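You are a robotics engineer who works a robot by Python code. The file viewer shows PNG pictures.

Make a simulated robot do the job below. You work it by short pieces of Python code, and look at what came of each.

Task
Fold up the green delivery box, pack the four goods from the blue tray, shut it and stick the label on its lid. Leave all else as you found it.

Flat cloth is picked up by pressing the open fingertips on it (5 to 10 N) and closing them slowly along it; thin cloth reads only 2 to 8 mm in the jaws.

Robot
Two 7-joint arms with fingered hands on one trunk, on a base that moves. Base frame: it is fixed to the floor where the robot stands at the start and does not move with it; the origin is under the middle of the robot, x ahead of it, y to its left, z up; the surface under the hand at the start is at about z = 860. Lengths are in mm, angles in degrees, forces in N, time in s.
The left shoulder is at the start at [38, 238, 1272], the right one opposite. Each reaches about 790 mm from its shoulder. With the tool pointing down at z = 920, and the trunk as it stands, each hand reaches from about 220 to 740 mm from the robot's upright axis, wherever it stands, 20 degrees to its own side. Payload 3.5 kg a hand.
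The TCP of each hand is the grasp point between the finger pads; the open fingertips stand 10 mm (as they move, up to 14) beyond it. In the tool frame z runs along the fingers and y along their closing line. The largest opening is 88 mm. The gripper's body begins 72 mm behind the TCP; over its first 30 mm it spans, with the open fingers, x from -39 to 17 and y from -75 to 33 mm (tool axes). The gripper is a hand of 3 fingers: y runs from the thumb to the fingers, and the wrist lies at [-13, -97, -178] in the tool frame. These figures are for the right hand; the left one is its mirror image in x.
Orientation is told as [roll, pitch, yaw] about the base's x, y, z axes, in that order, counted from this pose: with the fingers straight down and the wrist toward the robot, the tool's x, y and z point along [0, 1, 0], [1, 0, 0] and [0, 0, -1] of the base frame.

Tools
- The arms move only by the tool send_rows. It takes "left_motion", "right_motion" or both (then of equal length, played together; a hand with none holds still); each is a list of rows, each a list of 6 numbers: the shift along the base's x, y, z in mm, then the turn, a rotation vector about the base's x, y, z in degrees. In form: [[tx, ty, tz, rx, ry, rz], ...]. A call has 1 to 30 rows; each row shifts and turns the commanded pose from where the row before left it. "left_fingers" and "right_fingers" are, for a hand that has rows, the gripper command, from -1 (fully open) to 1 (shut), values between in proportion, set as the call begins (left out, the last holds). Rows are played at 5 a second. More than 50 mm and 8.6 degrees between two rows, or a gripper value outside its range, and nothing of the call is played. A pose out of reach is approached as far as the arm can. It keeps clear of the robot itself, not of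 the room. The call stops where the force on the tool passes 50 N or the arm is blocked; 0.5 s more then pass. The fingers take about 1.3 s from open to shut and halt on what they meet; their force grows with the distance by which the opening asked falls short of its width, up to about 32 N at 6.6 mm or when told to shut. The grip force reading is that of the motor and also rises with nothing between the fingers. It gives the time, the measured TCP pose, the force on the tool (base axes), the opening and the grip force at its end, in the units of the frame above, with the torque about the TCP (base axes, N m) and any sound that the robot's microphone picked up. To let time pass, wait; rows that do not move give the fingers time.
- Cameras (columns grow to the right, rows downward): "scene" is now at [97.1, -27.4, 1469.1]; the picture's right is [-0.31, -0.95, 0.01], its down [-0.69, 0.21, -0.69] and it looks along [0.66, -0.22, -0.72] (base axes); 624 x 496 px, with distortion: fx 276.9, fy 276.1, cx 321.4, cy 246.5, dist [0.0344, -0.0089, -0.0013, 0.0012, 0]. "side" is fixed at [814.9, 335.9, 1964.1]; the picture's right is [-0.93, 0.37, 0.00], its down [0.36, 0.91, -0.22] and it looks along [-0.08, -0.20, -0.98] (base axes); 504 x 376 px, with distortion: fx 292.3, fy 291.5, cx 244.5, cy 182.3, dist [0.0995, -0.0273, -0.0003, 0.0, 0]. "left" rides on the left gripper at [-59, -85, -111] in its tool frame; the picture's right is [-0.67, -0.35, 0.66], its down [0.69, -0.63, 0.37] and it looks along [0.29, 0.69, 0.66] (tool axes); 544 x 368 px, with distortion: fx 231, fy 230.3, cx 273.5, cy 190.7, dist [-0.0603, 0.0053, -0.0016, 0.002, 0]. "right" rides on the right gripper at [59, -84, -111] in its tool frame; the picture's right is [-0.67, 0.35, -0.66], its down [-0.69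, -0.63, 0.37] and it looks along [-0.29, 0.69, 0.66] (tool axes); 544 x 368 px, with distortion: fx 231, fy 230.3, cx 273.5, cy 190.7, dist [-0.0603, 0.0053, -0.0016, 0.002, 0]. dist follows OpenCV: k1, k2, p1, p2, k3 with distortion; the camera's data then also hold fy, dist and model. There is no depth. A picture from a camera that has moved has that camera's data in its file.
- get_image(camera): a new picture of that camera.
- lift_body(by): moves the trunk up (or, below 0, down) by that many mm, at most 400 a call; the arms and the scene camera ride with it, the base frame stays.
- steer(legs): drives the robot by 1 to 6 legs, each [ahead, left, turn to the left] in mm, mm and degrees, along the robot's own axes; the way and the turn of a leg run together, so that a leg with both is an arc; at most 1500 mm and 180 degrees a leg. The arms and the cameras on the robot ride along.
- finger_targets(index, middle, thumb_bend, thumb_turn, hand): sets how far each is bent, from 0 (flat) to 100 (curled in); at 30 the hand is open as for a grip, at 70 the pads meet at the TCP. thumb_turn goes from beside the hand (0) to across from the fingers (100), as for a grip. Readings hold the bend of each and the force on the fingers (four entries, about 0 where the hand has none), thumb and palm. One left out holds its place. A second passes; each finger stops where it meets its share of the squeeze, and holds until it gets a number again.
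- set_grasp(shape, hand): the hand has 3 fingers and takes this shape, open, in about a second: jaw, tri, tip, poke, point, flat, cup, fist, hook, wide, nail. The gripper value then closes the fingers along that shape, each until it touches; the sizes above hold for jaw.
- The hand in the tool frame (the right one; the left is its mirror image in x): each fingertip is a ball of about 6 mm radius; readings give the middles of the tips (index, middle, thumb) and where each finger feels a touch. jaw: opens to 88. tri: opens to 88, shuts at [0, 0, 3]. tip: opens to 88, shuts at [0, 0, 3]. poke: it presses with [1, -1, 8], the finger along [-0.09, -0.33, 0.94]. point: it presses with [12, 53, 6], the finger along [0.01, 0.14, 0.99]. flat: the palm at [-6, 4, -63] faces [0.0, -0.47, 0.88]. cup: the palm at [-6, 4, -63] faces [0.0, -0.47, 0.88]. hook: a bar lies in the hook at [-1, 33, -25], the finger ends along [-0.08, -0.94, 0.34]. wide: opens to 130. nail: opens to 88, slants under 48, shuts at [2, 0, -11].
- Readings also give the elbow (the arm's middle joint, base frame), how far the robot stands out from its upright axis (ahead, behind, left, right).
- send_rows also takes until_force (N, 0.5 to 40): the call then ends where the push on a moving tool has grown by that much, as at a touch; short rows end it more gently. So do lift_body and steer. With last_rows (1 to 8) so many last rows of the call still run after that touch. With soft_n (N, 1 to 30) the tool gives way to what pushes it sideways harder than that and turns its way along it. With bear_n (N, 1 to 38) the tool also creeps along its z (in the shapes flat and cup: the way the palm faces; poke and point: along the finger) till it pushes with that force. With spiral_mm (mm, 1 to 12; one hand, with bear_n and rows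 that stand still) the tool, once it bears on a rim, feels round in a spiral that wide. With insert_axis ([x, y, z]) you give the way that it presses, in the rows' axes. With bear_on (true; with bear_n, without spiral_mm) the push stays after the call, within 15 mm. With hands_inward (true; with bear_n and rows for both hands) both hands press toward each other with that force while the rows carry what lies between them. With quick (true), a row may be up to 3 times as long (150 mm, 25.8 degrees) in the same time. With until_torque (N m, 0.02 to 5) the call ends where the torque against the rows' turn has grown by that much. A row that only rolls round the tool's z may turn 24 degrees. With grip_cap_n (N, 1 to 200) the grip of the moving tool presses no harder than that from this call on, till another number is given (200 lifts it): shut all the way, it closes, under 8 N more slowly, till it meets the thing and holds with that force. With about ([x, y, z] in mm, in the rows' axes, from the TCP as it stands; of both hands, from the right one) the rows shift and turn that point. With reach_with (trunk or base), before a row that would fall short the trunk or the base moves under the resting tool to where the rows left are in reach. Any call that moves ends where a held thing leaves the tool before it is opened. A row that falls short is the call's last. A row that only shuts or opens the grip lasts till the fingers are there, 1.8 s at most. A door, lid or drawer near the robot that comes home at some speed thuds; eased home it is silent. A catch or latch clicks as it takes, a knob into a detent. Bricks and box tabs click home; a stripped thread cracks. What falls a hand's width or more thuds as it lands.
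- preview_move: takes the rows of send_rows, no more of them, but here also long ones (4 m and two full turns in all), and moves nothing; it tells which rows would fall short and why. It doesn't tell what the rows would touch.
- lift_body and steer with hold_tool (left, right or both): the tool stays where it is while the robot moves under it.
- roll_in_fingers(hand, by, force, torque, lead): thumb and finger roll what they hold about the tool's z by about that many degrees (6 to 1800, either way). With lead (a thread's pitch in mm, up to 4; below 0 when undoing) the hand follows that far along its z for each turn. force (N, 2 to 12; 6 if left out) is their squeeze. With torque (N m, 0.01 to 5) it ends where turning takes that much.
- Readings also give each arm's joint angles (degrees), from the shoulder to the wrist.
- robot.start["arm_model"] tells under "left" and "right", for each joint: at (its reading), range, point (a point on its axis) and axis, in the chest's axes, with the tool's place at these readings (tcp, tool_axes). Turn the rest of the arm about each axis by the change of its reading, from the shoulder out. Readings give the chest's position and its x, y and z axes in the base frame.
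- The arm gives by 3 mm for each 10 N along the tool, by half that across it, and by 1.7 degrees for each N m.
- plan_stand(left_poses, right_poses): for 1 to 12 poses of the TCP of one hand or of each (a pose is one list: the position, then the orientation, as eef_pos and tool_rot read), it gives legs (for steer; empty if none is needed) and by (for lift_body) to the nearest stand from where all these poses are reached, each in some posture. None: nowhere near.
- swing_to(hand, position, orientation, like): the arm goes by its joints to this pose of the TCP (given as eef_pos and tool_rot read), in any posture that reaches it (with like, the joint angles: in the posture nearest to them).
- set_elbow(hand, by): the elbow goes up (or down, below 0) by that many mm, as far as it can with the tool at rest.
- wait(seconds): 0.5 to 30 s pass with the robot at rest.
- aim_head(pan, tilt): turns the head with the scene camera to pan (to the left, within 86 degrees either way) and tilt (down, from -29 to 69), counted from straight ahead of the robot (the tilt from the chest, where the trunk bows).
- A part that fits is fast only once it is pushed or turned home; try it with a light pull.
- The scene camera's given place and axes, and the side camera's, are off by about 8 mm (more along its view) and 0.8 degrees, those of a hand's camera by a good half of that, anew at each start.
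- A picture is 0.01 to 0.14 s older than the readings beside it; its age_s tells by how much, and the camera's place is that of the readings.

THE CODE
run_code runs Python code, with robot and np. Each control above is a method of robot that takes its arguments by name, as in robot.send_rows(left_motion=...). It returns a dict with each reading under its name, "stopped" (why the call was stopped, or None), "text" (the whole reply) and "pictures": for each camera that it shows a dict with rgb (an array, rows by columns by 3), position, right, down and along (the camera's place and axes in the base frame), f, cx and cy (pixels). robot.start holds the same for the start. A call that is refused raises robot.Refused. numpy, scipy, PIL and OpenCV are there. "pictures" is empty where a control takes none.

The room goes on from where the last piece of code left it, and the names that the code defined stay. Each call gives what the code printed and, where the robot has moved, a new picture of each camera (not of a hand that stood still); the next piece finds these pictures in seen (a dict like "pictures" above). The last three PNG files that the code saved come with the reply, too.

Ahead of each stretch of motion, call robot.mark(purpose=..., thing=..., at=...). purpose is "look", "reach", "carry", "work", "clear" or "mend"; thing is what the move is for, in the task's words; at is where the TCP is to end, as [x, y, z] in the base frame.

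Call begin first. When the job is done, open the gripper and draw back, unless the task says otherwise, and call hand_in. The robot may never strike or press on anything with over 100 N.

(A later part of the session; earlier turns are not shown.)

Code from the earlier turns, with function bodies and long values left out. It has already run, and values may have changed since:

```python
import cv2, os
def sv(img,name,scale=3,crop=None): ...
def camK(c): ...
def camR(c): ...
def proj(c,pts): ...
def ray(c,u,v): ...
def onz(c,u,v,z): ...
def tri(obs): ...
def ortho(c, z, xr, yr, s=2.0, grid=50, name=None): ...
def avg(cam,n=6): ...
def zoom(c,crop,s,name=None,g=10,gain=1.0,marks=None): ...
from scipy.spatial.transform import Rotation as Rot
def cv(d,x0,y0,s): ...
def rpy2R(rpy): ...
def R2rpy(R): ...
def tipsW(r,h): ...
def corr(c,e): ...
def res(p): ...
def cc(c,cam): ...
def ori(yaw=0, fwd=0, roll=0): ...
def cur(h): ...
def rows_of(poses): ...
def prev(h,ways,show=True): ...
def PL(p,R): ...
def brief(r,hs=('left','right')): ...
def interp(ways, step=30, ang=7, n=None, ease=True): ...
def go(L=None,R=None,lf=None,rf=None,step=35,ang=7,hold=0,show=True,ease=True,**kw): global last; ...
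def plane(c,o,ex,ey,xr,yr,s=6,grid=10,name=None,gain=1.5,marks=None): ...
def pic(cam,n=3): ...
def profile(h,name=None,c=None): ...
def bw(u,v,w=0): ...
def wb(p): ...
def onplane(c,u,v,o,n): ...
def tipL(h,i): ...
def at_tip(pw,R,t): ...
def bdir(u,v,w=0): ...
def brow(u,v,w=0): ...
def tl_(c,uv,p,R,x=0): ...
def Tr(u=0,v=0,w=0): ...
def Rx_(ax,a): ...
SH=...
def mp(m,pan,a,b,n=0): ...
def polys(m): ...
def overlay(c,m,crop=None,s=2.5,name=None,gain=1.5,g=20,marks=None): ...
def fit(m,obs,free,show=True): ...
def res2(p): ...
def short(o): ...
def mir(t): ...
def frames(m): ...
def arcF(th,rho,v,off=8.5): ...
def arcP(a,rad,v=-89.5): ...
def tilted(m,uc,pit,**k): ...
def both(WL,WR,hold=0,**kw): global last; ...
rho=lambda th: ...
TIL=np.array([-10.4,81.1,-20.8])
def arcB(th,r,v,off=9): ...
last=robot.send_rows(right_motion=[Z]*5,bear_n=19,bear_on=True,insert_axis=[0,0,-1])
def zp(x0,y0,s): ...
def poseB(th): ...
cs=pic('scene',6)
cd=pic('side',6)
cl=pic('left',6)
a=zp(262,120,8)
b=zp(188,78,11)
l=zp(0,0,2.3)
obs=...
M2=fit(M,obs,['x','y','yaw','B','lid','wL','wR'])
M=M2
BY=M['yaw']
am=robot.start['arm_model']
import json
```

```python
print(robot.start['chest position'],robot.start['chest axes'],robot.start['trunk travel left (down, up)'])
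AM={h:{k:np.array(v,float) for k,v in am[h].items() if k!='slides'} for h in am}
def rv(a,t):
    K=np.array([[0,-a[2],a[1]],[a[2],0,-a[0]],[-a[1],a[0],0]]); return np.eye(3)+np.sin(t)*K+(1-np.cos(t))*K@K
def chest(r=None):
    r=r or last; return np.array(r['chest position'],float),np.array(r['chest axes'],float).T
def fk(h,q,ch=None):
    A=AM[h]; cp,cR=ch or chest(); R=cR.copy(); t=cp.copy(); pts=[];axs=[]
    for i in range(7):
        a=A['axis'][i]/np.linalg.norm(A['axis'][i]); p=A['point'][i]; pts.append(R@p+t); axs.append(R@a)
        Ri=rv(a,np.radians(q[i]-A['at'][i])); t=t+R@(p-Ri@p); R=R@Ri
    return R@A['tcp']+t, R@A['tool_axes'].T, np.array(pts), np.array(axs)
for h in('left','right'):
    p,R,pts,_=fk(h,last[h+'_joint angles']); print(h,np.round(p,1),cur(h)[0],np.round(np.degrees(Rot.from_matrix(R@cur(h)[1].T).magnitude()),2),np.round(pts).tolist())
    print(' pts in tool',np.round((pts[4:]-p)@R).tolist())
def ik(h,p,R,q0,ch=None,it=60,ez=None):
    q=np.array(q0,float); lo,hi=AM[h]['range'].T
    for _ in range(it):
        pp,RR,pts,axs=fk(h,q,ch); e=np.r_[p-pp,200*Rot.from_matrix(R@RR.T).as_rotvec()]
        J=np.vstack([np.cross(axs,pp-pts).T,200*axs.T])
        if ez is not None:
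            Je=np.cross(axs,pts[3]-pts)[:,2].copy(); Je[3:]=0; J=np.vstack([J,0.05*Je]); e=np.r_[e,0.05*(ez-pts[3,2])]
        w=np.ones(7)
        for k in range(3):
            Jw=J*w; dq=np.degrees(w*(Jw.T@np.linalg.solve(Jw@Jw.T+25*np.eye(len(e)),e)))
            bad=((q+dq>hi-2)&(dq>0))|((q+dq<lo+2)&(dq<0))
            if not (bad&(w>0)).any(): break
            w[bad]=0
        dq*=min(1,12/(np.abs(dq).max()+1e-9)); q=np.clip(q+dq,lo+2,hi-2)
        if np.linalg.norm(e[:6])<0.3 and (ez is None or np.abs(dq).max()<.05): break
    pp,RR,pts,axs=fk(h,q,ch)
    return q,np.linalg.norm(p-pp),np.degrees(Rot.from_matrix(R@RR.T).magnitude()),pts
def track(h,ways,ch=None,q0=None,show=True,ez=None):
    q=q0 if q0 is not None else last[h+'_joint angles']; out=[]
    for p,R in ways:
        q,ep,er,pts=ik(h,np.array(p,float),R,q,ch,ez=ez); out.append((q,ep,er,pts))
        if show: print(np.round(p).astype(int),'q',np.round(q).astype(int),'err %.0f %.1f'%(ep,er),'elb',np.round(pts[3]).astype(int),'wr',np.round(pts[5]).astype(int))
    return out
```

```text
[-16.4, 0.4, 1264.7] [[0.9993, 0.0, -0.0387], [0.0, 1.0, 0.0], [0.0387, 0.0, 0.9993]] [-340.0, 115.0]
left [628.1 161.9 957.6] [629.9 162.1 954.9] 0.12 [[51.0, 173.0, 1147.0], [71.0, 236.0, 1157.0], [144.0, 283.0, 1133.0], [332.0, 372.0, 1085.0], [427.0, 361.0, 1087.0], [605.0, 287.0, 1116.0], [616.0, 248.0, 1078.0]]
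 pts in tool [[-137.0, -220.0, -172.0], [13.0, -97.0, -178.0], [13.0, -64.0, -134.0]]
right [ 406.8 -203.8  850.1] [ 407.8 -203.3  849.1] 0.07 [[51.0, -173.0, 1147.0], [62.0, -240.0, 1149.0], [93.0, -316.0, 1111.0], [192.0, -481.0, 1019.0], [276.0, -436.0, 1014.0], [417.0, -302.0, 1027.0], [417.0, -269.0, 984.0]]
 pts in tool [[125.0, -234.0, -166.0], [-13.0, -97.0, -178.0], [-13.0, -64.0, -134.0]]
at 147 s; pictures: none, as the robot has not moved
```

```python
def chest_at(dz):
    p,R=chest(); return p+np.array([-0.268*dz,0,dz]),rv(np.array([0,1.,0]),np.radians(-0.05*dz))@R
def chain(a,b,r0,r1,n,name):
    return [(np.array(a)+(np.array(b)-np.array(a))*t,r0+(r1-r0)*t,name) for t in np.linspace(0,1,n)]
BODY=chain((-13,-97,-178),(-13,-64,-134),42,35,3,'wrist')+chain((-18,-45,-112),(-14,8,-64),17,12,5,'palm')+chain((4,-45,-112),(8,8,-64),17,12,5,'palm')+[(np.array([59,-84,-111.])+np.array([3,-7,-7]),22,'cam')]
FLATF=chain((10.4,81,-20.8),(9,10,-58),6.5,9,9,'index')+chain((-9,89,-16),(-11,12,-57),6.5,9,10,'middle')
FLATT=chain((33.9,48,-40.7),(24,-8,-75),6.5,10,7,'thumb')+chain((24,-8,-75),(14,-35,-92),10,14,3,'thumb')
def spheres(h,pose,S):
    p,R=pose; m=np.array([-1,1,1.]) if h=='left' else np.ones(3)
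    return np.array([p+R@(np.array(s[0])*m) for s in S]),np.array([s[1] for s in S]),[s[2] for s in S]
def dpoly(Pq,poly):
    poly=np.array(poly,float); a=poly; b=np.roll(poly,-1,0); d=b-a
    t=np.clip(np.einsum('nkj,kj->nk',Pq[:,None,:2]-a,d)/(d*d).sum(1),0,1); e=np.linalg.norm(Pq[:,None,:2]-a-t[...,None]*d,axis=2).min(1)
    ins=np.array([cv2.pointPolygonTest(poly.astype(np.float32),(float(x),float(y)),False)>=0 for x,y in Pq[:,:2]])
    return np.hypot(np.where(ins,0,e),Pq[:,2]+1.35)-1.35
def clear(h,pose,S,m,lim=8,skip=()):
    C_,r_,nm=spheres(h,pose,S); f=frames(m); out={}
    for k in list(SH)+['table']:
        if k in skip: continue
        d=(C_[:,2]-859.5 if k=='table' else dpoly((C_-f[k][:3,3])@f[k][:3,:3],SH[k]))-r_
        for i in np.argsort(-d):
            if d[i]<lim: out[nm[i]+'-'+k]=round(float(d[i]))
    return out
FLAT=BODY+FLATF+FLATT
def poseB(th):
    r=np.interp(th,[15,60,110,135,168],[168,160,150,135,85]); v=np.interp(th,[15,110,168],[72,66,50])
    off=np.interp(th,[15,30,50,70,90,110,135,168],[14,10,12,22,27,25,16,10])
    return at_tip(arcB(th,r,v,off),ori(BY+np.interp(th,[15,60,110,168],[-75,-80,-85,-75]),np.interp(th,[15,30,60,100,135,168],[18,25,25,20,12,5])),TIL)
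Ra=ori(BY-75,17)
ins=[at_tip(bw(218,200,40),ori(BY-72,10),TIL),at_tip(bw(222,185,15),Ra,TIL),at_tip(bw(232,145,12),Ra,TIL),at_tip(bw(241,110,12),Ra,TIL),at_tip(bw(246,85,16),Ra,TIL)]
for P_,Bq in zip(ins,[7.4,7.4,7.4,8,11]): print(clear('left',P_,FLAT,dict(M,B=Bq),12))
ths=[15,22,30,45,60,75,90,105,120,135,150,160,168]
for th in ths: print(th,clear('left',poseB(th),FLAT,dict(M,B=th,lid=0),6),'| R',clear('right',cur('right'),FLAT,dict(M,B=th,lid=0),20,('base','table','oR','F','eFR')))
for dz in(-60,-100):
    print(dz); track('left',ins+[poseB(t) for t in ths],chest_at(dz)); track('right',[cur('right')],chest_at(dz))
```

```text
{}
{'index-table': 8, 'middle-table': 6}
{'middle-wL': 12, 'index-wL': 9, 'thumb-wL': 9, 'index-table': 5, 'middle-table': 3}
{'index-lid': 1, 'middle-lid': 3, 'palm-wL': 5, 'middle-wL': 3, 'index-wL': 0, 'thumb-wL': -2, 'index-table': 5, 'middle-table': 3}
{'index-lid': -2, 'middle-lid': 3, 'thumb-lid': -5, 'middle-wL': 3, 'thumb-wL': -7, 'palm-wL': -5, 'index-wL': -2, 'middle-table': 7, 'index-table': 9}
15 {'thumb-lid': -4, 'middle-lid': 1, 'index-lid': -5, 'middle-wL': 1, 'index-wL': -5, 'thumb-wL': -11, 'palm-wL': -11} | R {}
22 {'middle-lid': 3, 'index-lid': -5, 'thumb-lid': -1, 'middle-wL': 3, 'index-wL': -5, 'thumb-wL': -10, 'palm-wL': -9} | R {}
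30 {'middle-lid': 4, 'thumb-lid': 2, 'index-lid': -6, 'palm-wL': -6, 'thumb-wL': -10, 'middle-wL': 4, 'index-wL': -5} | R {}
45 {'index-lid': -5, 'index-wL': -5, 'thumb-wL': -11, 'palm-wL': -5} | R {}
60 {'index-lid': 1, 'thumb-lid': 4, 'index-wL': 0, 'palm-wL': 2, 'thumb-wL': -10} | R {}
75 {'thumb-lid': -1, 'thumb-wL': -9} | R {}
90 {'thumb-lid': -6, 'thumb-wL': -7} | R {}
105 {'thumb-lid': -8, 'thumb-wL': -7} | R {}
120 {'thumb-lid': -7, 'thumb-wL': -3} | R {'wrist-wR': 15}
135 {'thumb-lid': -5, 'thumb-wL': -1} | R {'wrist-wR': 19, 'palm-wR': 3}
150 {'index-lid': 3, 'thumb-lid': 1} | R {'middle-wR': 2, 'index-wR': 12, 'thumb-wR': 0, 'palm-wR': -10}
160 {'middle-B': 5, 'thumb-lid': 6, 'middle-lid': 5, 'index-lid': 1} | R {'middle-lid': 5, 'index-lid': 13, 'thumb-wR': -9, 'palm-wR': -8, 'middle-wR': -9, 'index-wR': -10}
168 {'index-B': 5, 'middle-B': 0, 'index-lid': 0} | R {'index-lid': -2, 'middle-lid': -6, 'thumb-lid': 6, 'thumb-wR': -8, 'palm-wR': 9, 'index-wR': -7, 'middle-wR': -7}
-60
[714 189 865] q [ 84  41 -65  36 150 -77 -60] err 27 7.8 elb [ 372  334 1057] wr [ 657  307 1028]
[720 168 831] q [ 79  39 -59  36 150 -74 -67] err 37 10.4 elb [ 368  331 1028] wr [650 301 984]
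[722 127 828] q [ 80  35 -62  36 150 -69 -67] err 37 10.3 elb [ 373  312 1028] wr [653 264 980]
[725  91 828] q [ 82  32 -65  36 150 -65 -66] err 38 10.4 elb [ 378  296 1030] wr [653 230 979]
[725  66 832] q [ 83  31 -67  36 150 -63 -65] err 38 10.4 elb [ 381  284 1032] wr [653 207 982]
[722  52 847] q [ 84  30 -66  36 150 -64 -64] err 35 9.7 elb [ 383  278 1037] wr [655 198 994]
[717  50 865] q [ 84  30 -61  36 150 -67 -63] err 32 9.0 elb [ 382  281 1036] wr [ 657  204 1002]
[707  48 883] q [ 83  30 -55  36 150 -72 -62] err 27 7.7 elb [ 381  283 1034] wr [ 658  210 1009]
[684  52 916] q [ 89  27 -56  24 159 -87 -60] err 11 3.1 elb [ 389  256 1059] wr [ 673  215 1038]
[658  56 939] q [ 90  29 -56  27 162 -93 -56] err 0 0.0 elb [ 389  265 1068] wr [ 673  219 1059]
[629  62 957] q [ 86  39 -57  49 159 -85 -49] err 0 0.0 elb [ 378  321 1069] wr [ 647  220 1082]
[595  69 967] q [ 85  46 -58  64 156 -80 -45] err 0 0.0 elb [ 365  358 1074] wr [ 617  223 1098]
[556  77 969] q [ 83  53 -59  78 154 -76 -41] err 0 0.0 elb [ 348  390 1080] wr [ 582  225 1106]
[515  84 956] q [ 81  60 -60  92 147 -69 -37] err 0 0.0 elb [ 328  420 1085] wr [ 538  224 1102]
[481  89 932] q [ 79  65 -63 104 139 -61 -32] err 0 0.0 elb [ 312  440 1088] wr [ 497  220 1086]
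[471  89 897] q [ 78  65 -67 107 130 -55 -27] err 0 0.0 elb [ 310  441 1082] wr [ 481  212 1058]
[471  87 876] q [ 78  64 -70 107 124 -53 -24] err 0 0.0 elb [ 314  437 1078] wr [ 478  204 1041]
[475  84 862] q [ 79  62 -72 107 121 -52 -22] err 0 0.0 elb [ 319  431 1075] wr [ 479  197 1031]
[ 408 -203  849] q [ 39  68 -28 119 122 -82 -19] err 0 0.0 elb [ 209 -497  994] wr [ 418 -301 1026]
-100
[714 189 865] q [ 89  43 -64  36 152 -84 -55] err 20 5.7 elb [ 385  335 1035] wr [ 671  310 1025]
[720 168 831] q [ 84  41 -58  36 152 -80 -62] err 28 7.9 elb [ 382  332 1005] wr [667 305 979]
[722 127 828] q [ 85  37 -61  36 152 -75 -62] err 27 7.8 elb [ 388  313 1005] wr [670 267 975]
[725  91 828] q [ 87  34 -64  36 152 -71 -61] err 28 7.9 elb [ 393  296 1007] wr [671 233 975]
[725  66 832] q [ 88  32 -66  36 152 -69 -61] err 28 7.9 elb [ 395  284 1010] wr [671 209 978]
[722  52 847] q [ 89  32 -65  36 152 -69 -59] err 26 7.4 elb [ 397  279 1015] wr [672 199 990]
[717  50 865] q [ 89  32 -60  36 152 -73 -58] err 23 6.6 elb [ 397  281 1014] wr [673 205 998]
[707  48 883] q [ 88  32 -54  36 152 -77 -57] err 19 5.4 elb [ 396  283 1012] wr [ 674  211 1006]
[684  52 916] q [ 96  24 -52  14 160 -97 -56] err 2 0.5 elb [ 404  231 1045] wr [ 690  215 1036]
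[658  56 939] q [ 91  35 -53  40 158 -90 -48] err 0 0.0 elb [ 397  295 1037] wr [ 673  219 1059]
[629  62 957] q [ 90  43 -54  55 157 -86 -43] err 0 0.0 elb [ 386  334 1042] wr [ 647  220 1082]
[595  69 967] q [ 88  49 -55  68 155 -83 -38] err 0 0.0 elb [ 373  366 1047] wr [ 617  223 1098]
[556  77 969] q [ 87  56 -55  81 154 -79 -35] err 0 0.0 elb [ 357  395 1052] wr [ 582  225 1106]
[515  84 956] q [ 84  62 -56  95 148 -73 -30] err 0 0.0 elb [ 337  424 1056] wr [ 538  224 1102]
[481  89 932] q [ 82  67 -58 106 140 -65 -25] err 0 0.0 elb [ 319  444 1059] wr [ 497  220 1086]
[471  89 897] q [ 81  68 -61 111 131 -60 -21] err 0 0.0 elb [ 316  447 1053] wr [ 481  212 1058]
[471  87 876] q [ 81  67 -64 111 126 -58 -18] err 0 0.0 elb [ 319  444 1049] wr [ 478  204 1041]
[475  84 862] q [ 81  65 -66 111 123 -58 -15] err 0 0.0 elb [ 324  438 1045] wr [ 479  197 1031]
[ 408 -203  849] q [ 43  73 -25 123 128 -84 -15] err 0 0.0 elb [ 220 -505  980] wr [ 418 -301 1026]
at 147 s; pictures: none, as the robot has not moved
```

```python
zoom(cs,(150,290,500,496),3.6,'s.png',20,2.2)
zoom(cd,(300,20,504,230),5,'d.png',20,1.8)
print(robot.start['stands out'])
def pose6(P_): return [float(x) for x in P_[0]]+[float(x) for x in R2rpy(P_[1])]
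o=robot.plan_stand(left_poses=[pose6(x) for x in ins[1:]+[poseB(t) for t in (30,90,168)]],right_poses=[pose6(cur('right'))]); print(o['text'])
```

```text
[619.0, 230.0, 397.0, 302.0]
legs: [[0.0, 75.0, 0.0], [0.0, 0.0, -15.0]]
by: -200.0
at 147 s; pictures: scene, side, s.png, d.png
```

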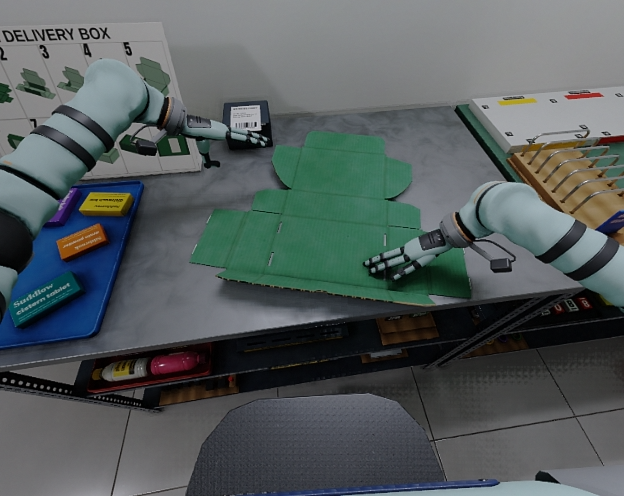

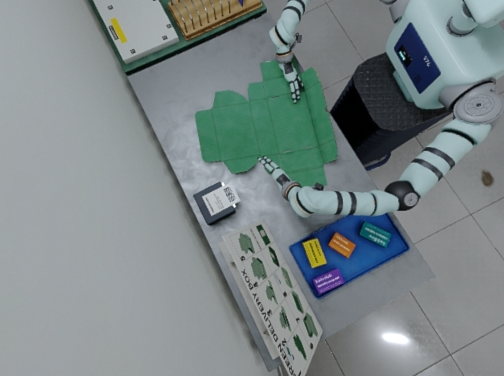

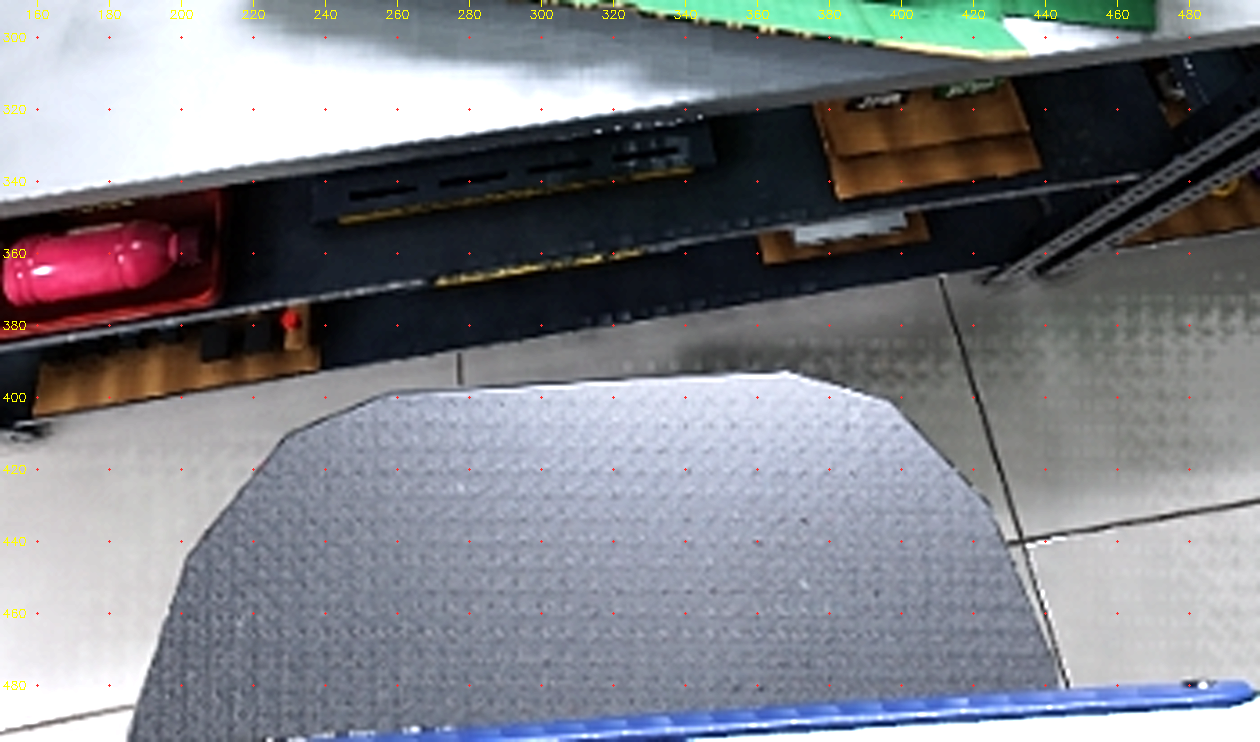

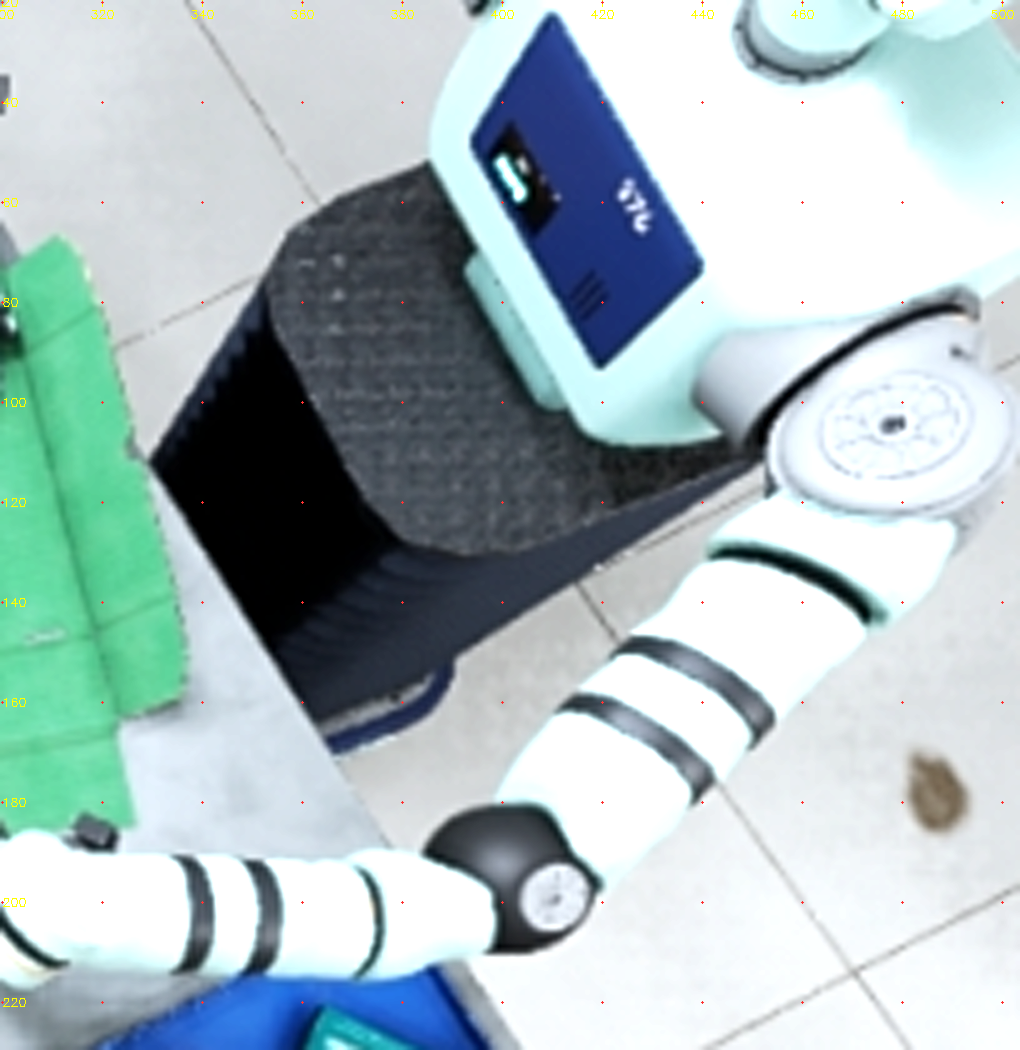

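```python
a=zp(150,290,3.6); b=zp(300,20,5)
for s_,d_ in[((790,372),(268,295)),((392,392),(358,490)),((885,400),(288,238)),((287,437),(405,542))]:
    X,e=tri([(cs,*a(*s_)),(cd,*b(*d_))]); print(np.round(X),np.round(e,1))
for z in(700,):
    for s_ in[(790,372),(392,392),(885,400),(287,437),(188,565),(990,505),(130,735),(1060,680)]: print(np.round(onz(cs,*a(*s_),z)))
print('legs',np.round(onz(cs,*a(1030,278),0)),np.round(onz(cs,*a(985,283),0)),np.round(onz(cs,*a(45,432),0)))
print('table edge',np.round(onz(cs,*a(0,203),859.5)),np.round(onz(cs,*a(1250,32),859.5)))
for z in(100,150,200): print(z,np.round(onz(cs,*a(320,372),z)),np.round(onz(cs,*a(940,275),z)))
for z in(400,450,500): print(z,np.round(onz(cs,*a(220,312),z)),np.round(onz(cs,*a(1040,185),z)))
print('wheel',[np.round(onz(cd,*b(*s_),60)).tolist() for s_ in[(335,750),(420,715),(452,665)]])
```

```text
[186. -88. 910.] [9.1 9.1]
[186.  74. 897.] [3.5 3.5]
[ 171. -114.  940.] [7.2 7.2]
[171. 120. 889.] [1.5 1.5]
[ 206. -114.  700.]
[207. 114. 700.]
[ 190. -166.  700.]
[188. 170. 700.]
[134. 213. 700.]
[ 139. -212.  700.]
[ 69. 227. 700.]
[  67. -227.  700.]
legs [ 375. -548.    0.] [ 372. -490.    0.] [268. 636.   0.]
table edge [278. 274. 860.] [ 336. -352.  860.]
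100 [298. 305. 100.] [ 365. -404.  100.]
150 [292. 293. 150.] [ 356. -388.  150.]
200 [285. 280. 200.] [ 346. -372.  200.]
400 [310. 322. 400.] [ 383. -420.  400.]
450 [300. 305. 450.] [ 370. -398.  450.]
500 [291. 287. 500.] [ 357. -377.  500.]
wheel [[-112.0, 181.0, 60.0], [-234.0, 180.0, 60.0], [-304.0, 134.0, 60.0]]
at 147 s; pictures: none, as the robot has not moved
```

```python
def stand(dz=0,turn=0,ahead=0,left=0):
    p,R=chest_at(dz); x,y,hd=last['robot x, y, heading']; o=np.array([x,y,0.]); Q=rv(np.array([0,0,1.]),np.radians(turn)); H=rv(np.array([0,0,1.]),np.radians(hd))
    return o+Q@(p-o)+H@np.array([ahead,left,0.]),Q@R
def poseB(th):
    r=np.interp(th,[15,60,110,135,168],[170,160,150,135,85]); v=np.interp(th,[15,110,168],[74,66,50])
    off=np.interp(th,[15,30,50,70,90,110,135,168],[16,14,16,28,33,31,21,10])
    return at_tip(arcB(th,r,v,off),ori(BY+np.interp(th,[15,60,110,168],[-68,-78,-85,-75]),np.interp(th,[15,30,60,100,135,168],[19,27,25,20,12,5])),TIL)
Ra=ori(BY-68,17)
ins=[at_tip(bw(214,200,40),ori(BY-66,10),TIL),at_tip(bw(220,182,15),Ra,TIL),at_tip(bw(235,145,12),Ra,TIL),at_tip(bw(246,110,12),Ra,TIL),at_tip(bw(250,85,16),Ra,TIL)]
for P_,Bq in zip(ins,[7.4,7.4,7.4,8,11]): print(clear('left',P_,FLAT,dict(M,B=Bq),12))
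for th in ths: print(th,clear('left',poseB(th),FLAT,dict(M,B=th,lid=0),6))
for kw in(dict(dz=-90,turn=-13),dict(dz=-60,turn=-13,ahead=20)):
    print(kw); track('left',ins+[poseB(t) for t in ths],stand(**kw)); track('right',[cur('right')],stand(**kw))
```

```text
{}
{'index-table': 8, 'middle-table': 6}
{'index-wL': 9, 'thumb-wL': 7, 'index-table': 5, 'middle-table': 3}
{'middle-lid': 4, 'index-lid': 1, 'middle-wL': 4, 'palm-wL': 3, 'thumb-wL': -3, 'index-wL': 1, 'index-table': 5, 'middle-table': 3}
{'thumb-lid': -8, 'middle-lid': 4, 'index-lid': -2, 'palm-wL': -8, 'middle-wL': 3, 'thumb-wL': -8, 'index-wL': -2, 'middle-table': 7, 'index-table': 9}
15 {'index-lid': -3, 'middle-lid': 3, 'thumb-lid': -6, 'middle-wL': 3, 'index-wL': -3, 'thumb-wL': -11, 'palm-wL': -11}
22 {'middle-lid': 5, 'thumb-lid': -4, 'index-lid': -3, 'middle-wL': 5, 'palm-wL': -8, 'index-wL': -3, 'thumb-wL': -11}
30 {'thumb-lid': -2, 'index-lid': -2, 'index-wL': -2, 'thumb-wL': -9, 'palm-wL': -4}
45 {'index-lid': -2, 'thumb-lid': 3, 'thumb-wL': -11, 'index-wL': -2, 'palm-wL': -4}
60 {'index-lid': 4, 'thumb-lid': 0, 'palm-wL': 4, 'index-wL': 4, 'thumb-wL': -10}
75 {'thumb-lid': -6, 'thumb-wL': -8}
90 {'thumb-lid': -5, 'thumb-wL': -5}
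105 {'thumb-lid': -2, 'thumb-wL': -1}
120 {'thumb-lid': -1, 'thumb-wL': 1}
135 {'thumb-lid': 0, 'thumb-wL': 4}
150 {'thumb-lid': 4}
160 {'index-lid': 3}
168 {'index-B': 5, 'middle-B': 0, 'index-lid': 0}
{'dz': -90, 'turn': -13}
[702 189 865] q [ 66  59 -33  53 137 -89 -40] err 0 0.0 elb [ 402  358 1002] wr [ 686  315 1023]
[709 166 831] q [ 64  53 -30  46 139 -88 -50] err 0 0.0 elb [407 337 977] wr [693 310 973]
[717 127 828] q [ 67  49 -32  44 136 -84 -49] err 0 0.0 elb [416 314 975] wr [701 271 970]
[721  90 828] q [ 70  46 -34  44 133 -81 -48] err 0 0.0 elb [424 293 976] wr [705 235 970]
[720  65 832] q [ 71  44 -35  45 131 -79 -46] err 0 0.0 elb [427 284 976] wr [704 209 974]
[717  53 845] q [ 70  45 -34  49 131 -77 -44] err 0 0.0 elb [425 288 975] wr [700 202 981]
[713  51 861] q [ 69  45 -32  50 134 -78 -45] err 0 0.0 elb [424 292 974] wr [698 209 987]
[705  48 878] q [ 68  46 -30  52 138 -79 -46] err 0 0.0 elb [420 300 971] wr [694 215 993]
[684  52 912] q [ 68  50 -30  60 140 -82 -40] err 0 0.0 elb [418 318 984] wr [ 683  218 1030]
[660  56 937] q [ 68  54 -30  66 143 -85 -36] err 0 0.0 elb [413 334 994] wr [ 669  220 1057]
[633  62 955] q [ 67  58 -30  75 144 -86 -31] err 0 0.0 elb [ 405  354 1003] wr [ 648  221 1081]
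[600  69 967] q [ 65  63 -29  84 146 -85 -28] err 0 0.0 elb [ 393  376 1011] wr [ 620  223 1098]
[561  76 970] q [ 62  68 -28  94 146 -84 -25] err 0 0.0 elb [ 377  399 1017] wr [ 587  224 1107]
[520  84 959] q [ 56  74 -27 106 143 -78 -21] err 0 0.0 elb [ 354  425 1025] wr [ 543  223 1104]
[485  88 935] q [ 50  79 -26 116 136 -71 -17] err 0 0.0 elb [ 332  445 1031] wr [ 501  220 1089]
[472  88 899] q [ 47  79 -28 121 127 -67 -14] err 0 0.0 elb [ 326  450 1025] wr [ 482  212 1060]
[472  87 877] q [ 47  78 -31 122 121 -65 -10] err 0 0.0 elb [ 327  447 1018] wr [ 478  204 1043]
[475  84 862] q [ 48  77 -34 121 117 -65  -8] err 0 0.0 elb [ 332  443 1012] wr [ 479  197 1031]
[ 408 -203  849] q [ 60  53 -39 110 125 -93 -15] err 0 0.0 elb [ 206 -483  958] wr [ 418 -301 1026]
{'dz': -60, 'turn': -13, 'ahead': 20}
[702 189 865] q [ 60  59 -33  57 135 -85 -42] err 0 0.0 elb [ 404  370 1016] wr [ 686  315 1023]
[709 166 831] q [ 58  52 -30  49 138 -84 -52] err 0 0.0 elb [408 346 989] wr [693 310 973]
[717 127 828] q [ 61  48 -32  48 134 -81 -51] err 0 0.0 elb [419 323 988] wr [701 271 970]
[721  90 828] q [ 64  45 -34  47 131 -78 -50] err 0 0.0 elb [426 303 988] wr [705 235 970]
[720  65 832] q [ 65  43 -35  48 129 -75 -48] err 0 0.0 elb [430 293 988] wr [704 209 974]
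[717  53 845] q [ 64  44 -35  52 129 -73 -46] err 0 0.0 elb [428 297 987] wr [700 202 981]
[713  51 861] q [ 64  44 -32  53 133 -75 -48] err 0 0.0 elb [426 301 986] wr [698 209 987]
[705  48 878] q [ 62  45 -30  56 136 -76 -49] err 0 0.0 elb [422 309 983] wr [694 215 993]
[684  52 912] q [ 62  50 -30  64 138 -79 -43] err 0 0.0 elb [420 328 996] wr [ 683  218 1030]
[660  56 937] q [ 62  54 -30  70 141 -81 -39] err 0 0.0 elb [ 415  345 1007] wr [ 669  220 1057]
[633  62 955] q [ 61  58 -30  79 142 -82 -34] err 0 0.0 elb [ 407  365 1017] wr [ 648  221 1081]
[600  69 967] q [ 59  63 -29  88 143 -81 -30] err 0 0.0 elb [ 395  386 1026] wr [ 620  223 1098]
[561  76 970] q [ 55  68 -28  97 143 -80 -27] err 0 0.0 elb [ 379  409 1034] wr [ 587  224 1107]
[520  84 959] q [ 50  73 -27 109 139 -74 -24] err 0 0.0 elb [ 357  433 1043] wr [ 543  223 1104]
[485  88 935] q [ 45  78 -27 119 131 -67 -19] err 0 0.0 elb [ 336  452 1050] wr [ 501  220 1089]
[472  88 899] q [ 42  78 -30 123 122 -62 -15] err 0 0.0 elb [ 330  455 1043] wr [ 482  212 1060]
[472  87 877] q [ 42  77 -33 124 115 -61 -11] err 0 0.0 elb [ 333  452 1035] wr [ 478  204 1043]
[475  84 862] q [ 43  75 -36 123 111 -62  -8] err 0 0.0 elb [ 337  447 1028] wr [ 479  197 1031]
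[ 408 -203  849] q [ 54  53 -40 112 121 -90 -17] err 0 0.0 elb [ 202 -483  971] wr [ 418 -301 1026]
at 147 s; pictures: none, as the robot has not moved
```

```python
zoom(cs,(0,10,290,350),3.4,'s.png',20,1.8)
zoom(cd,(180,170,444,376),4.8,'d.png',20,1.2)
for s_,d_ in[((403/2,343/2),(660/2.5,548/2.5)),((325/2,45/2),(556/2.5,592/2.5))]:
    X,e=tri([(cs,*s_),(cd,*d_)]); print(np.round(X),np.round(e,1))
print(np.round(onz(cd,808/2.5,838/2.5,862)))
```

```text
[717. 274. 861.] [3. 3.]
[ 869.  290. 1124.] [2.9 2.9]
[683. 709. 862.]
at 147 s; pictures: s.png, d.png
```

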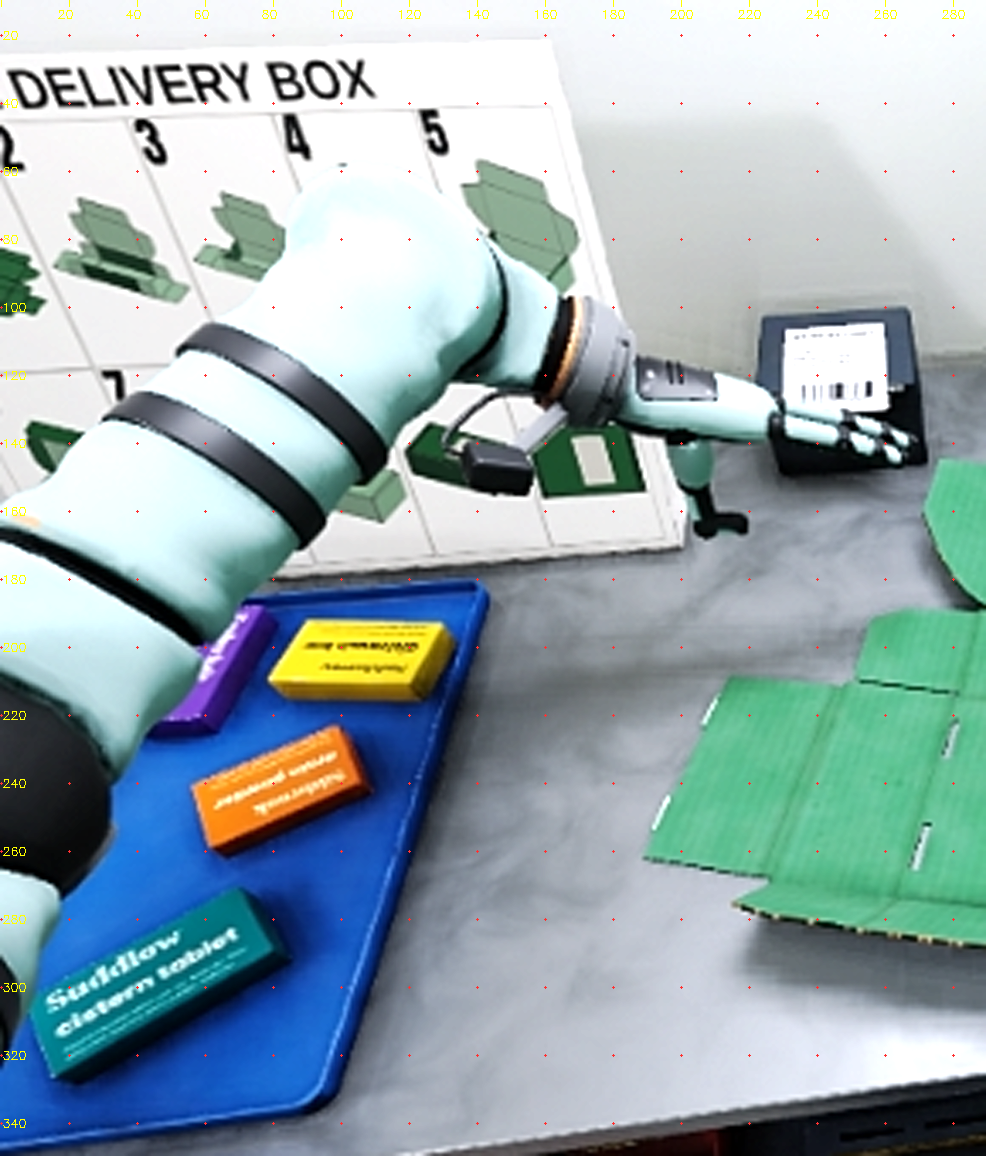

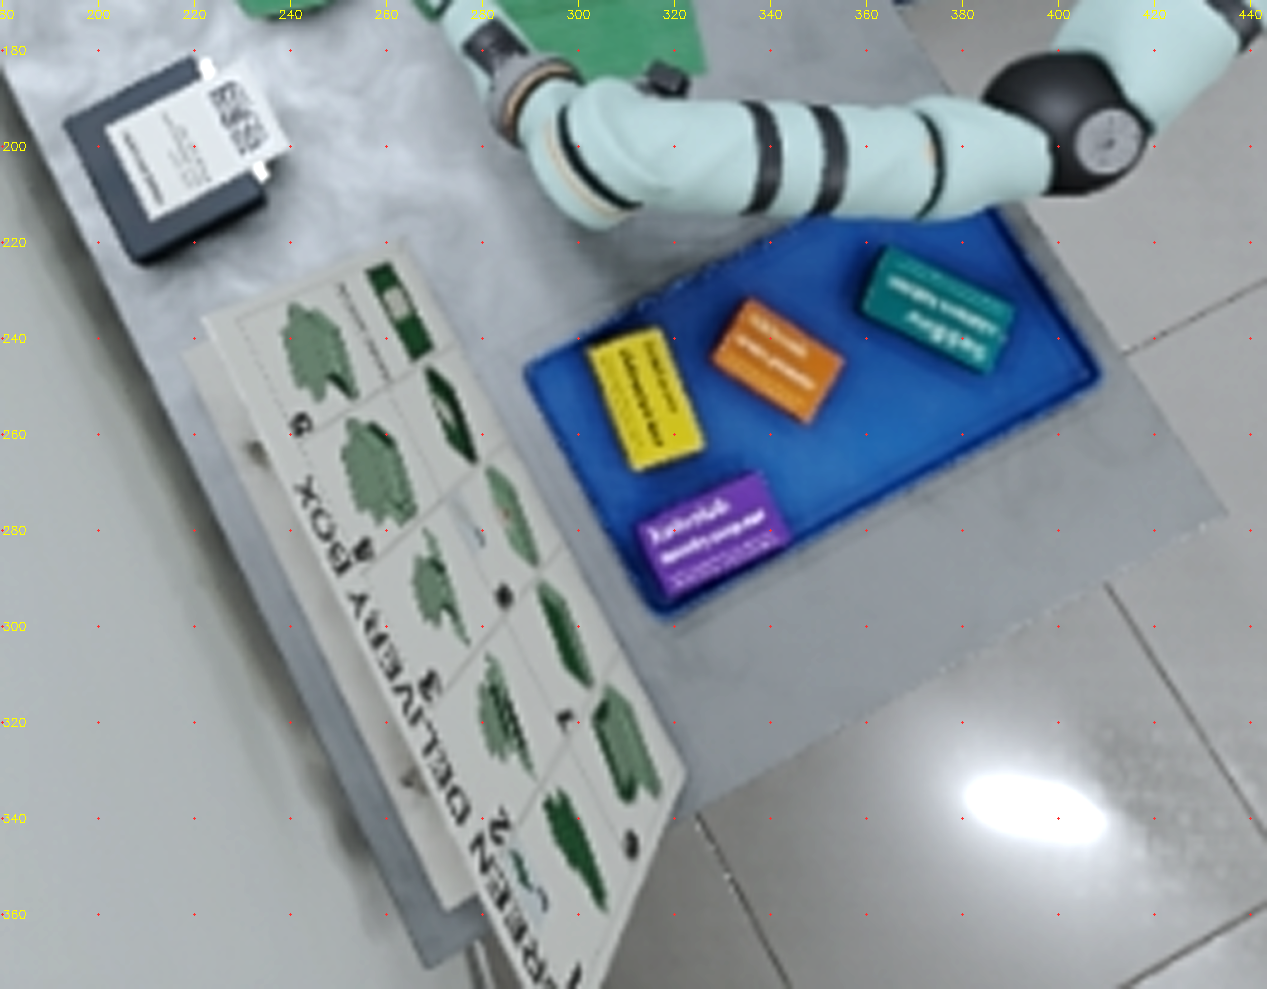

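```python
robot.mark(purpose='reach',thing='back wall and lid of the green delivery box',at=[float(x) for x in ins[1][0]])
last=robot.steer(legs=[[15,0,-13]],hold_tool='both'); brief(last); print(last['robot x, y, heading'])
last=robot.lift_body(by=-70,hold_tool='both'); brief(last); print(last['chest position'],last['chest axes'])
last=robot.set_grasp(shape='flat',hand='left'); brief(last,('left',))
```

```text
t 149.7 stopped: None
left pos [631.3, 163.2, 954.9] rot [0.3, -10.2, -74.4] F [-0.3, 0.2, -0.3] T [0.0, -0.01, 0.0] w 92.0 gf 0.1 fingers
   bend [0.0, 0.0, 38.0, 100.0] ff [0.0, 0.0, 0.0, 0.0, 0.0, 0.1] tips [[-9.6, 80.6, -20.9], [8.9, 88.1, -16.2], [-0.7, -25.1, -11.2]] 
   tipsW [[642.3, 87.7, 989.7], [662.3, 84.8, 986.5], [623.4, 188.7, 961.5]] elbow [349.9, 418.4, 1089.2] q [50.6, 68.1, -33.3, 83.0, 130.0, -72.7, -28.6]
right pos [407.8, -202.9, 849.5] rot [0.0, -0.1, 88.7] F [1.7, -2.5, 20.3] T [1.8, -0.18, -0.15] w 0.4 gf 0.1 flat
   bend [0.0, 0.0, 70.0, 0.0] ff [0.0, 19.7, 0.1, 0.0, 0.1, 0.0] tips [[9.8, 81.1, -20.8], [-9.0, 88.4, -17.3], [33.9, 48.0, -40.7]] 
   tipsW [[399.8, -121.6, 870.4], [418.8, -114.8, 867.0], [375.0, -154.2, 890.3]] elbow [178.8, -462.9, 1001.5] q [48.0, 46.4, -42.7, 102.5, 115.2, -87.8, -25.9]
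  > right_touch: [-, [-9.0, 89.1, -13.0], -]
[16.0, -2.7, -13.2]
t 151.5 stopped: None
left pos [630.1, 162.8, 955.6] rot [0.3, -10.2, -74.4] F [0.4, -0.1, -0.3] T [0.0, -0.02, -0.03] w 92.0 gf 0.2 fingers
   bend [0.0, 0.0, 38.0, 100.0] ff [0.0, 0.0, 0.0, 0.0, 0.0, 0.0] tips [[-9.6, 80.6, -20.9], [8.9, 88.1, -16.2], [-0.7, -25.1, -11.2]] 
   tipsW [[641.1, 87.3, 990.4], [661.1, 84.4, 987.2], [622.2, 188.3, 962.2]] elbow [367.1, 432.9, 1057.8] q [57.6, 78.8, -29.0, 91.7, 136.6, -76.6, -19.4]
right pos [406.7, -202.9, 849.4] rot [-0.2, -0.1, 89.1] F [0.9, -2.7, 18.8] T [1.72, -0.16, -0.1] w 0.4 gf 0.0 flat
   bend [0.0, 0.0, 70.0, 0.0] ff [0.0, 18.9, 0.0, 0.0, 0.0, 0.0] tips [[9.8, 81.1, -20.8], [-9.0, 88.4, -17.3], [33.9, 48.0, -40.7]] 
   tipsW [[398.1, -121.7, 870.3], [417.0, -114.7, 866.9], [373.4, -154.4, 890.1]] elbow [212.5, -490.7, 964.0] q [57.9, 54.8, -38.9, 114.9, 122.9, -90.6, -13.4]
  > right_touch: [-, [-9.1, 88.6, -13.4], -]
[56.6, -11.1, 1075.5] [[0.9477, -0.2184, -0.2327], [0.2245, 0.9745, -0.0002], [0.2268, -0.052, 0.9726]]
t 152.4 stopped: None
left pos [629.5, 163.3, 954.8] rot [0.3, -10.2, -74.4] F [1.3, 0.0, -0.3] T [-0.01, 0.0, 0.0] w 80.8 gf 0.0 flat
   bend [0.0, 0.0, 34.0, 21.0] ff [0.1, 0.1, 0.0, 0.0, 0.0, 0.0] tips [[-9.6, 80.6, -20.9], [8.9, 88.1, -16.2], [-42.6, 43.2, -38.1]] 
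   tipsW [[640.5, 87.8, 989.6], [660.5, 84.9, 986.4], [597.9, 117.3, 999.7]] elbow [364.9, 432.4, 1057.6] q [57.5, 78.7, -29.0, 91.6, 136.5, -76.6, -19.4]
  > right_touch: [-, [-9.4, 88.6, -13.7], -]
at 152 s; pictures: scene, left, side
```

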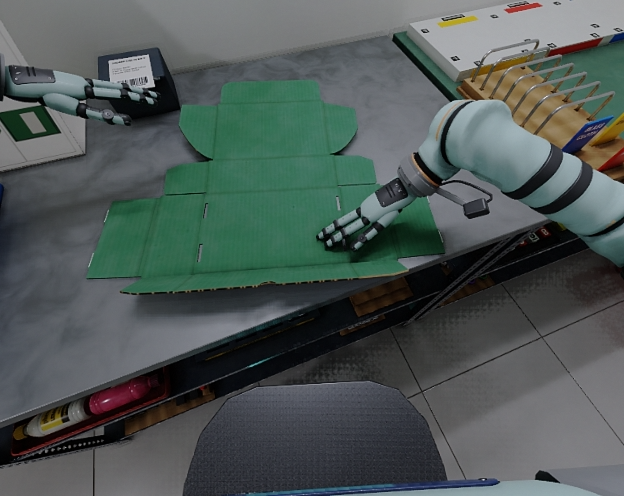

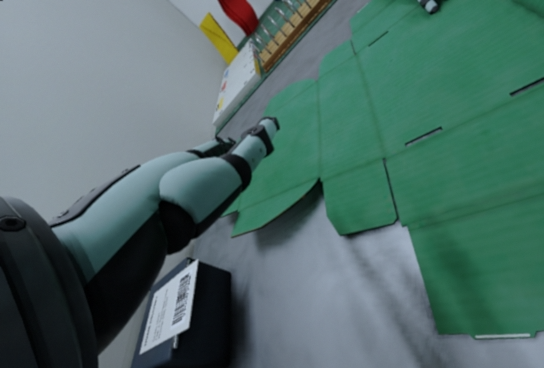

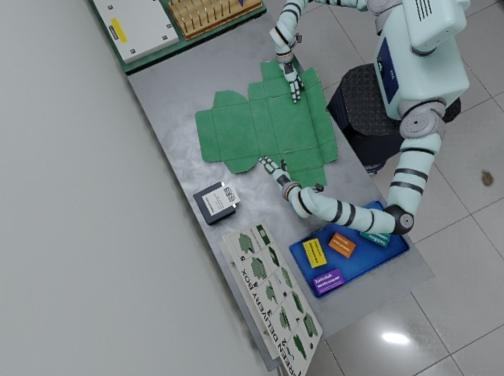

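```python
print(last.get('right_still pressing with'))
o=prev('left',ins+[poseB(t) for t in ths],False); print(short(o))
cs=pic('scene',4); overlay(cs,M,(70,60,470,310),3.2,'s.png',1.6);
```

```text
19
every row is in reach
at 152 s; pictures: scene, side, s.png
```

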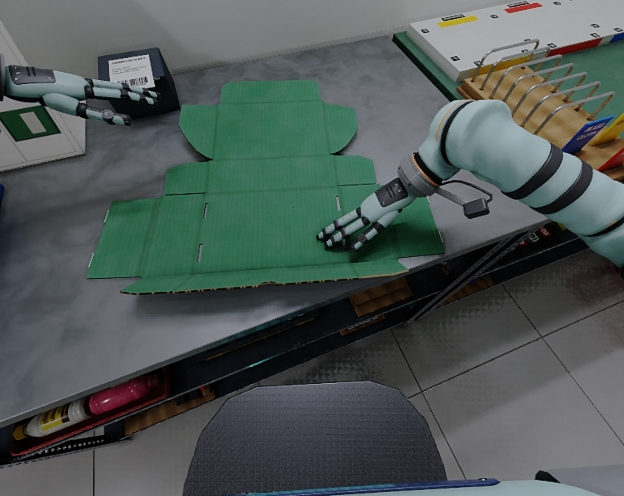

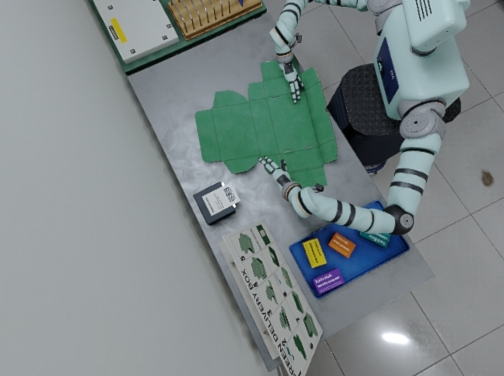

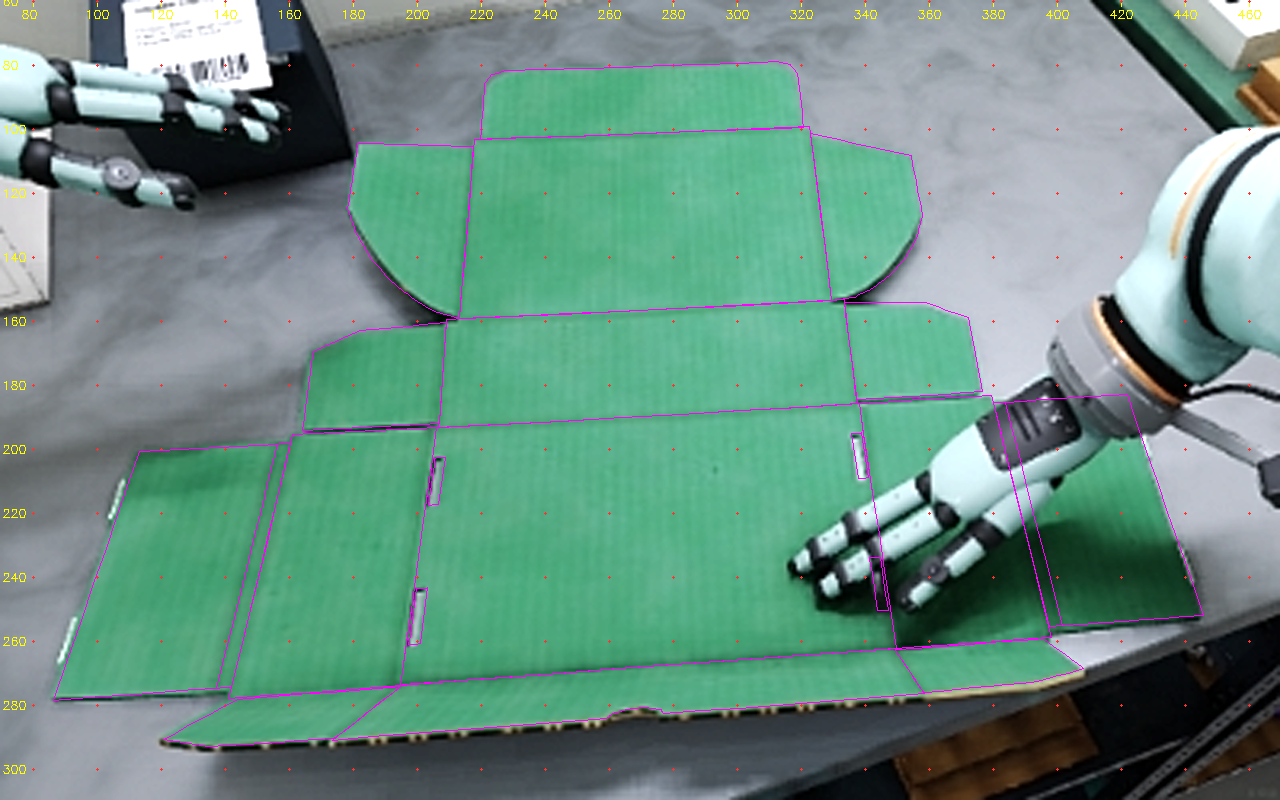

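```python
robot.mark(purpose='reach',thing='back wall and lid of the green delivery box',at=[float(x) for x in ins[3][0]])
go(L=ins[:3],step=25,ang=6,hold=1)
print(np.round([wb(t) for t in tipsW(last,'left')],1), last['right_ft_force'])
```

```text
t 155.7 stopped: None
left pos [718.2, 125.4, 828.2] rot [0.1, -17.0, -78.8] F [0.2, -0.4, 0.1] T [-0.02, -0.02, 0.03] w 80.8 gf 0.1 flat
   bend [0.0, 0.0, 71.0, 0.0] ff [0.1, 0.1, 0.1, 0.1, 0.0, 0.0] tips [[-9.6, 80.6, -20.9], [8.9, 88.1, -16.2], [-33.7, 47.4, -40.2]] 
   tipsW [[722.5, 53.9, 871.7], [742.3, 49.1, 869.5], [691.6, 85.9, 880.4]] elbow [421.0, 333.5, 972.2] q [62.0, 51.8, -29.9, 54.4, 133.7, -80.9, -46.6]
  > right_touch: [-, [-8.7, 89.3, -13.7], -]
  > left joints allow a turn about the tool's z of: [20.0, -160.0]
[[237.2 144.8  12.2]
 [257.5 143.7  10. ]
 [200.9 170.5  20.9]] [1.7, -1.3, 17.7]
at 156 s; pictures: scene, left, side
```

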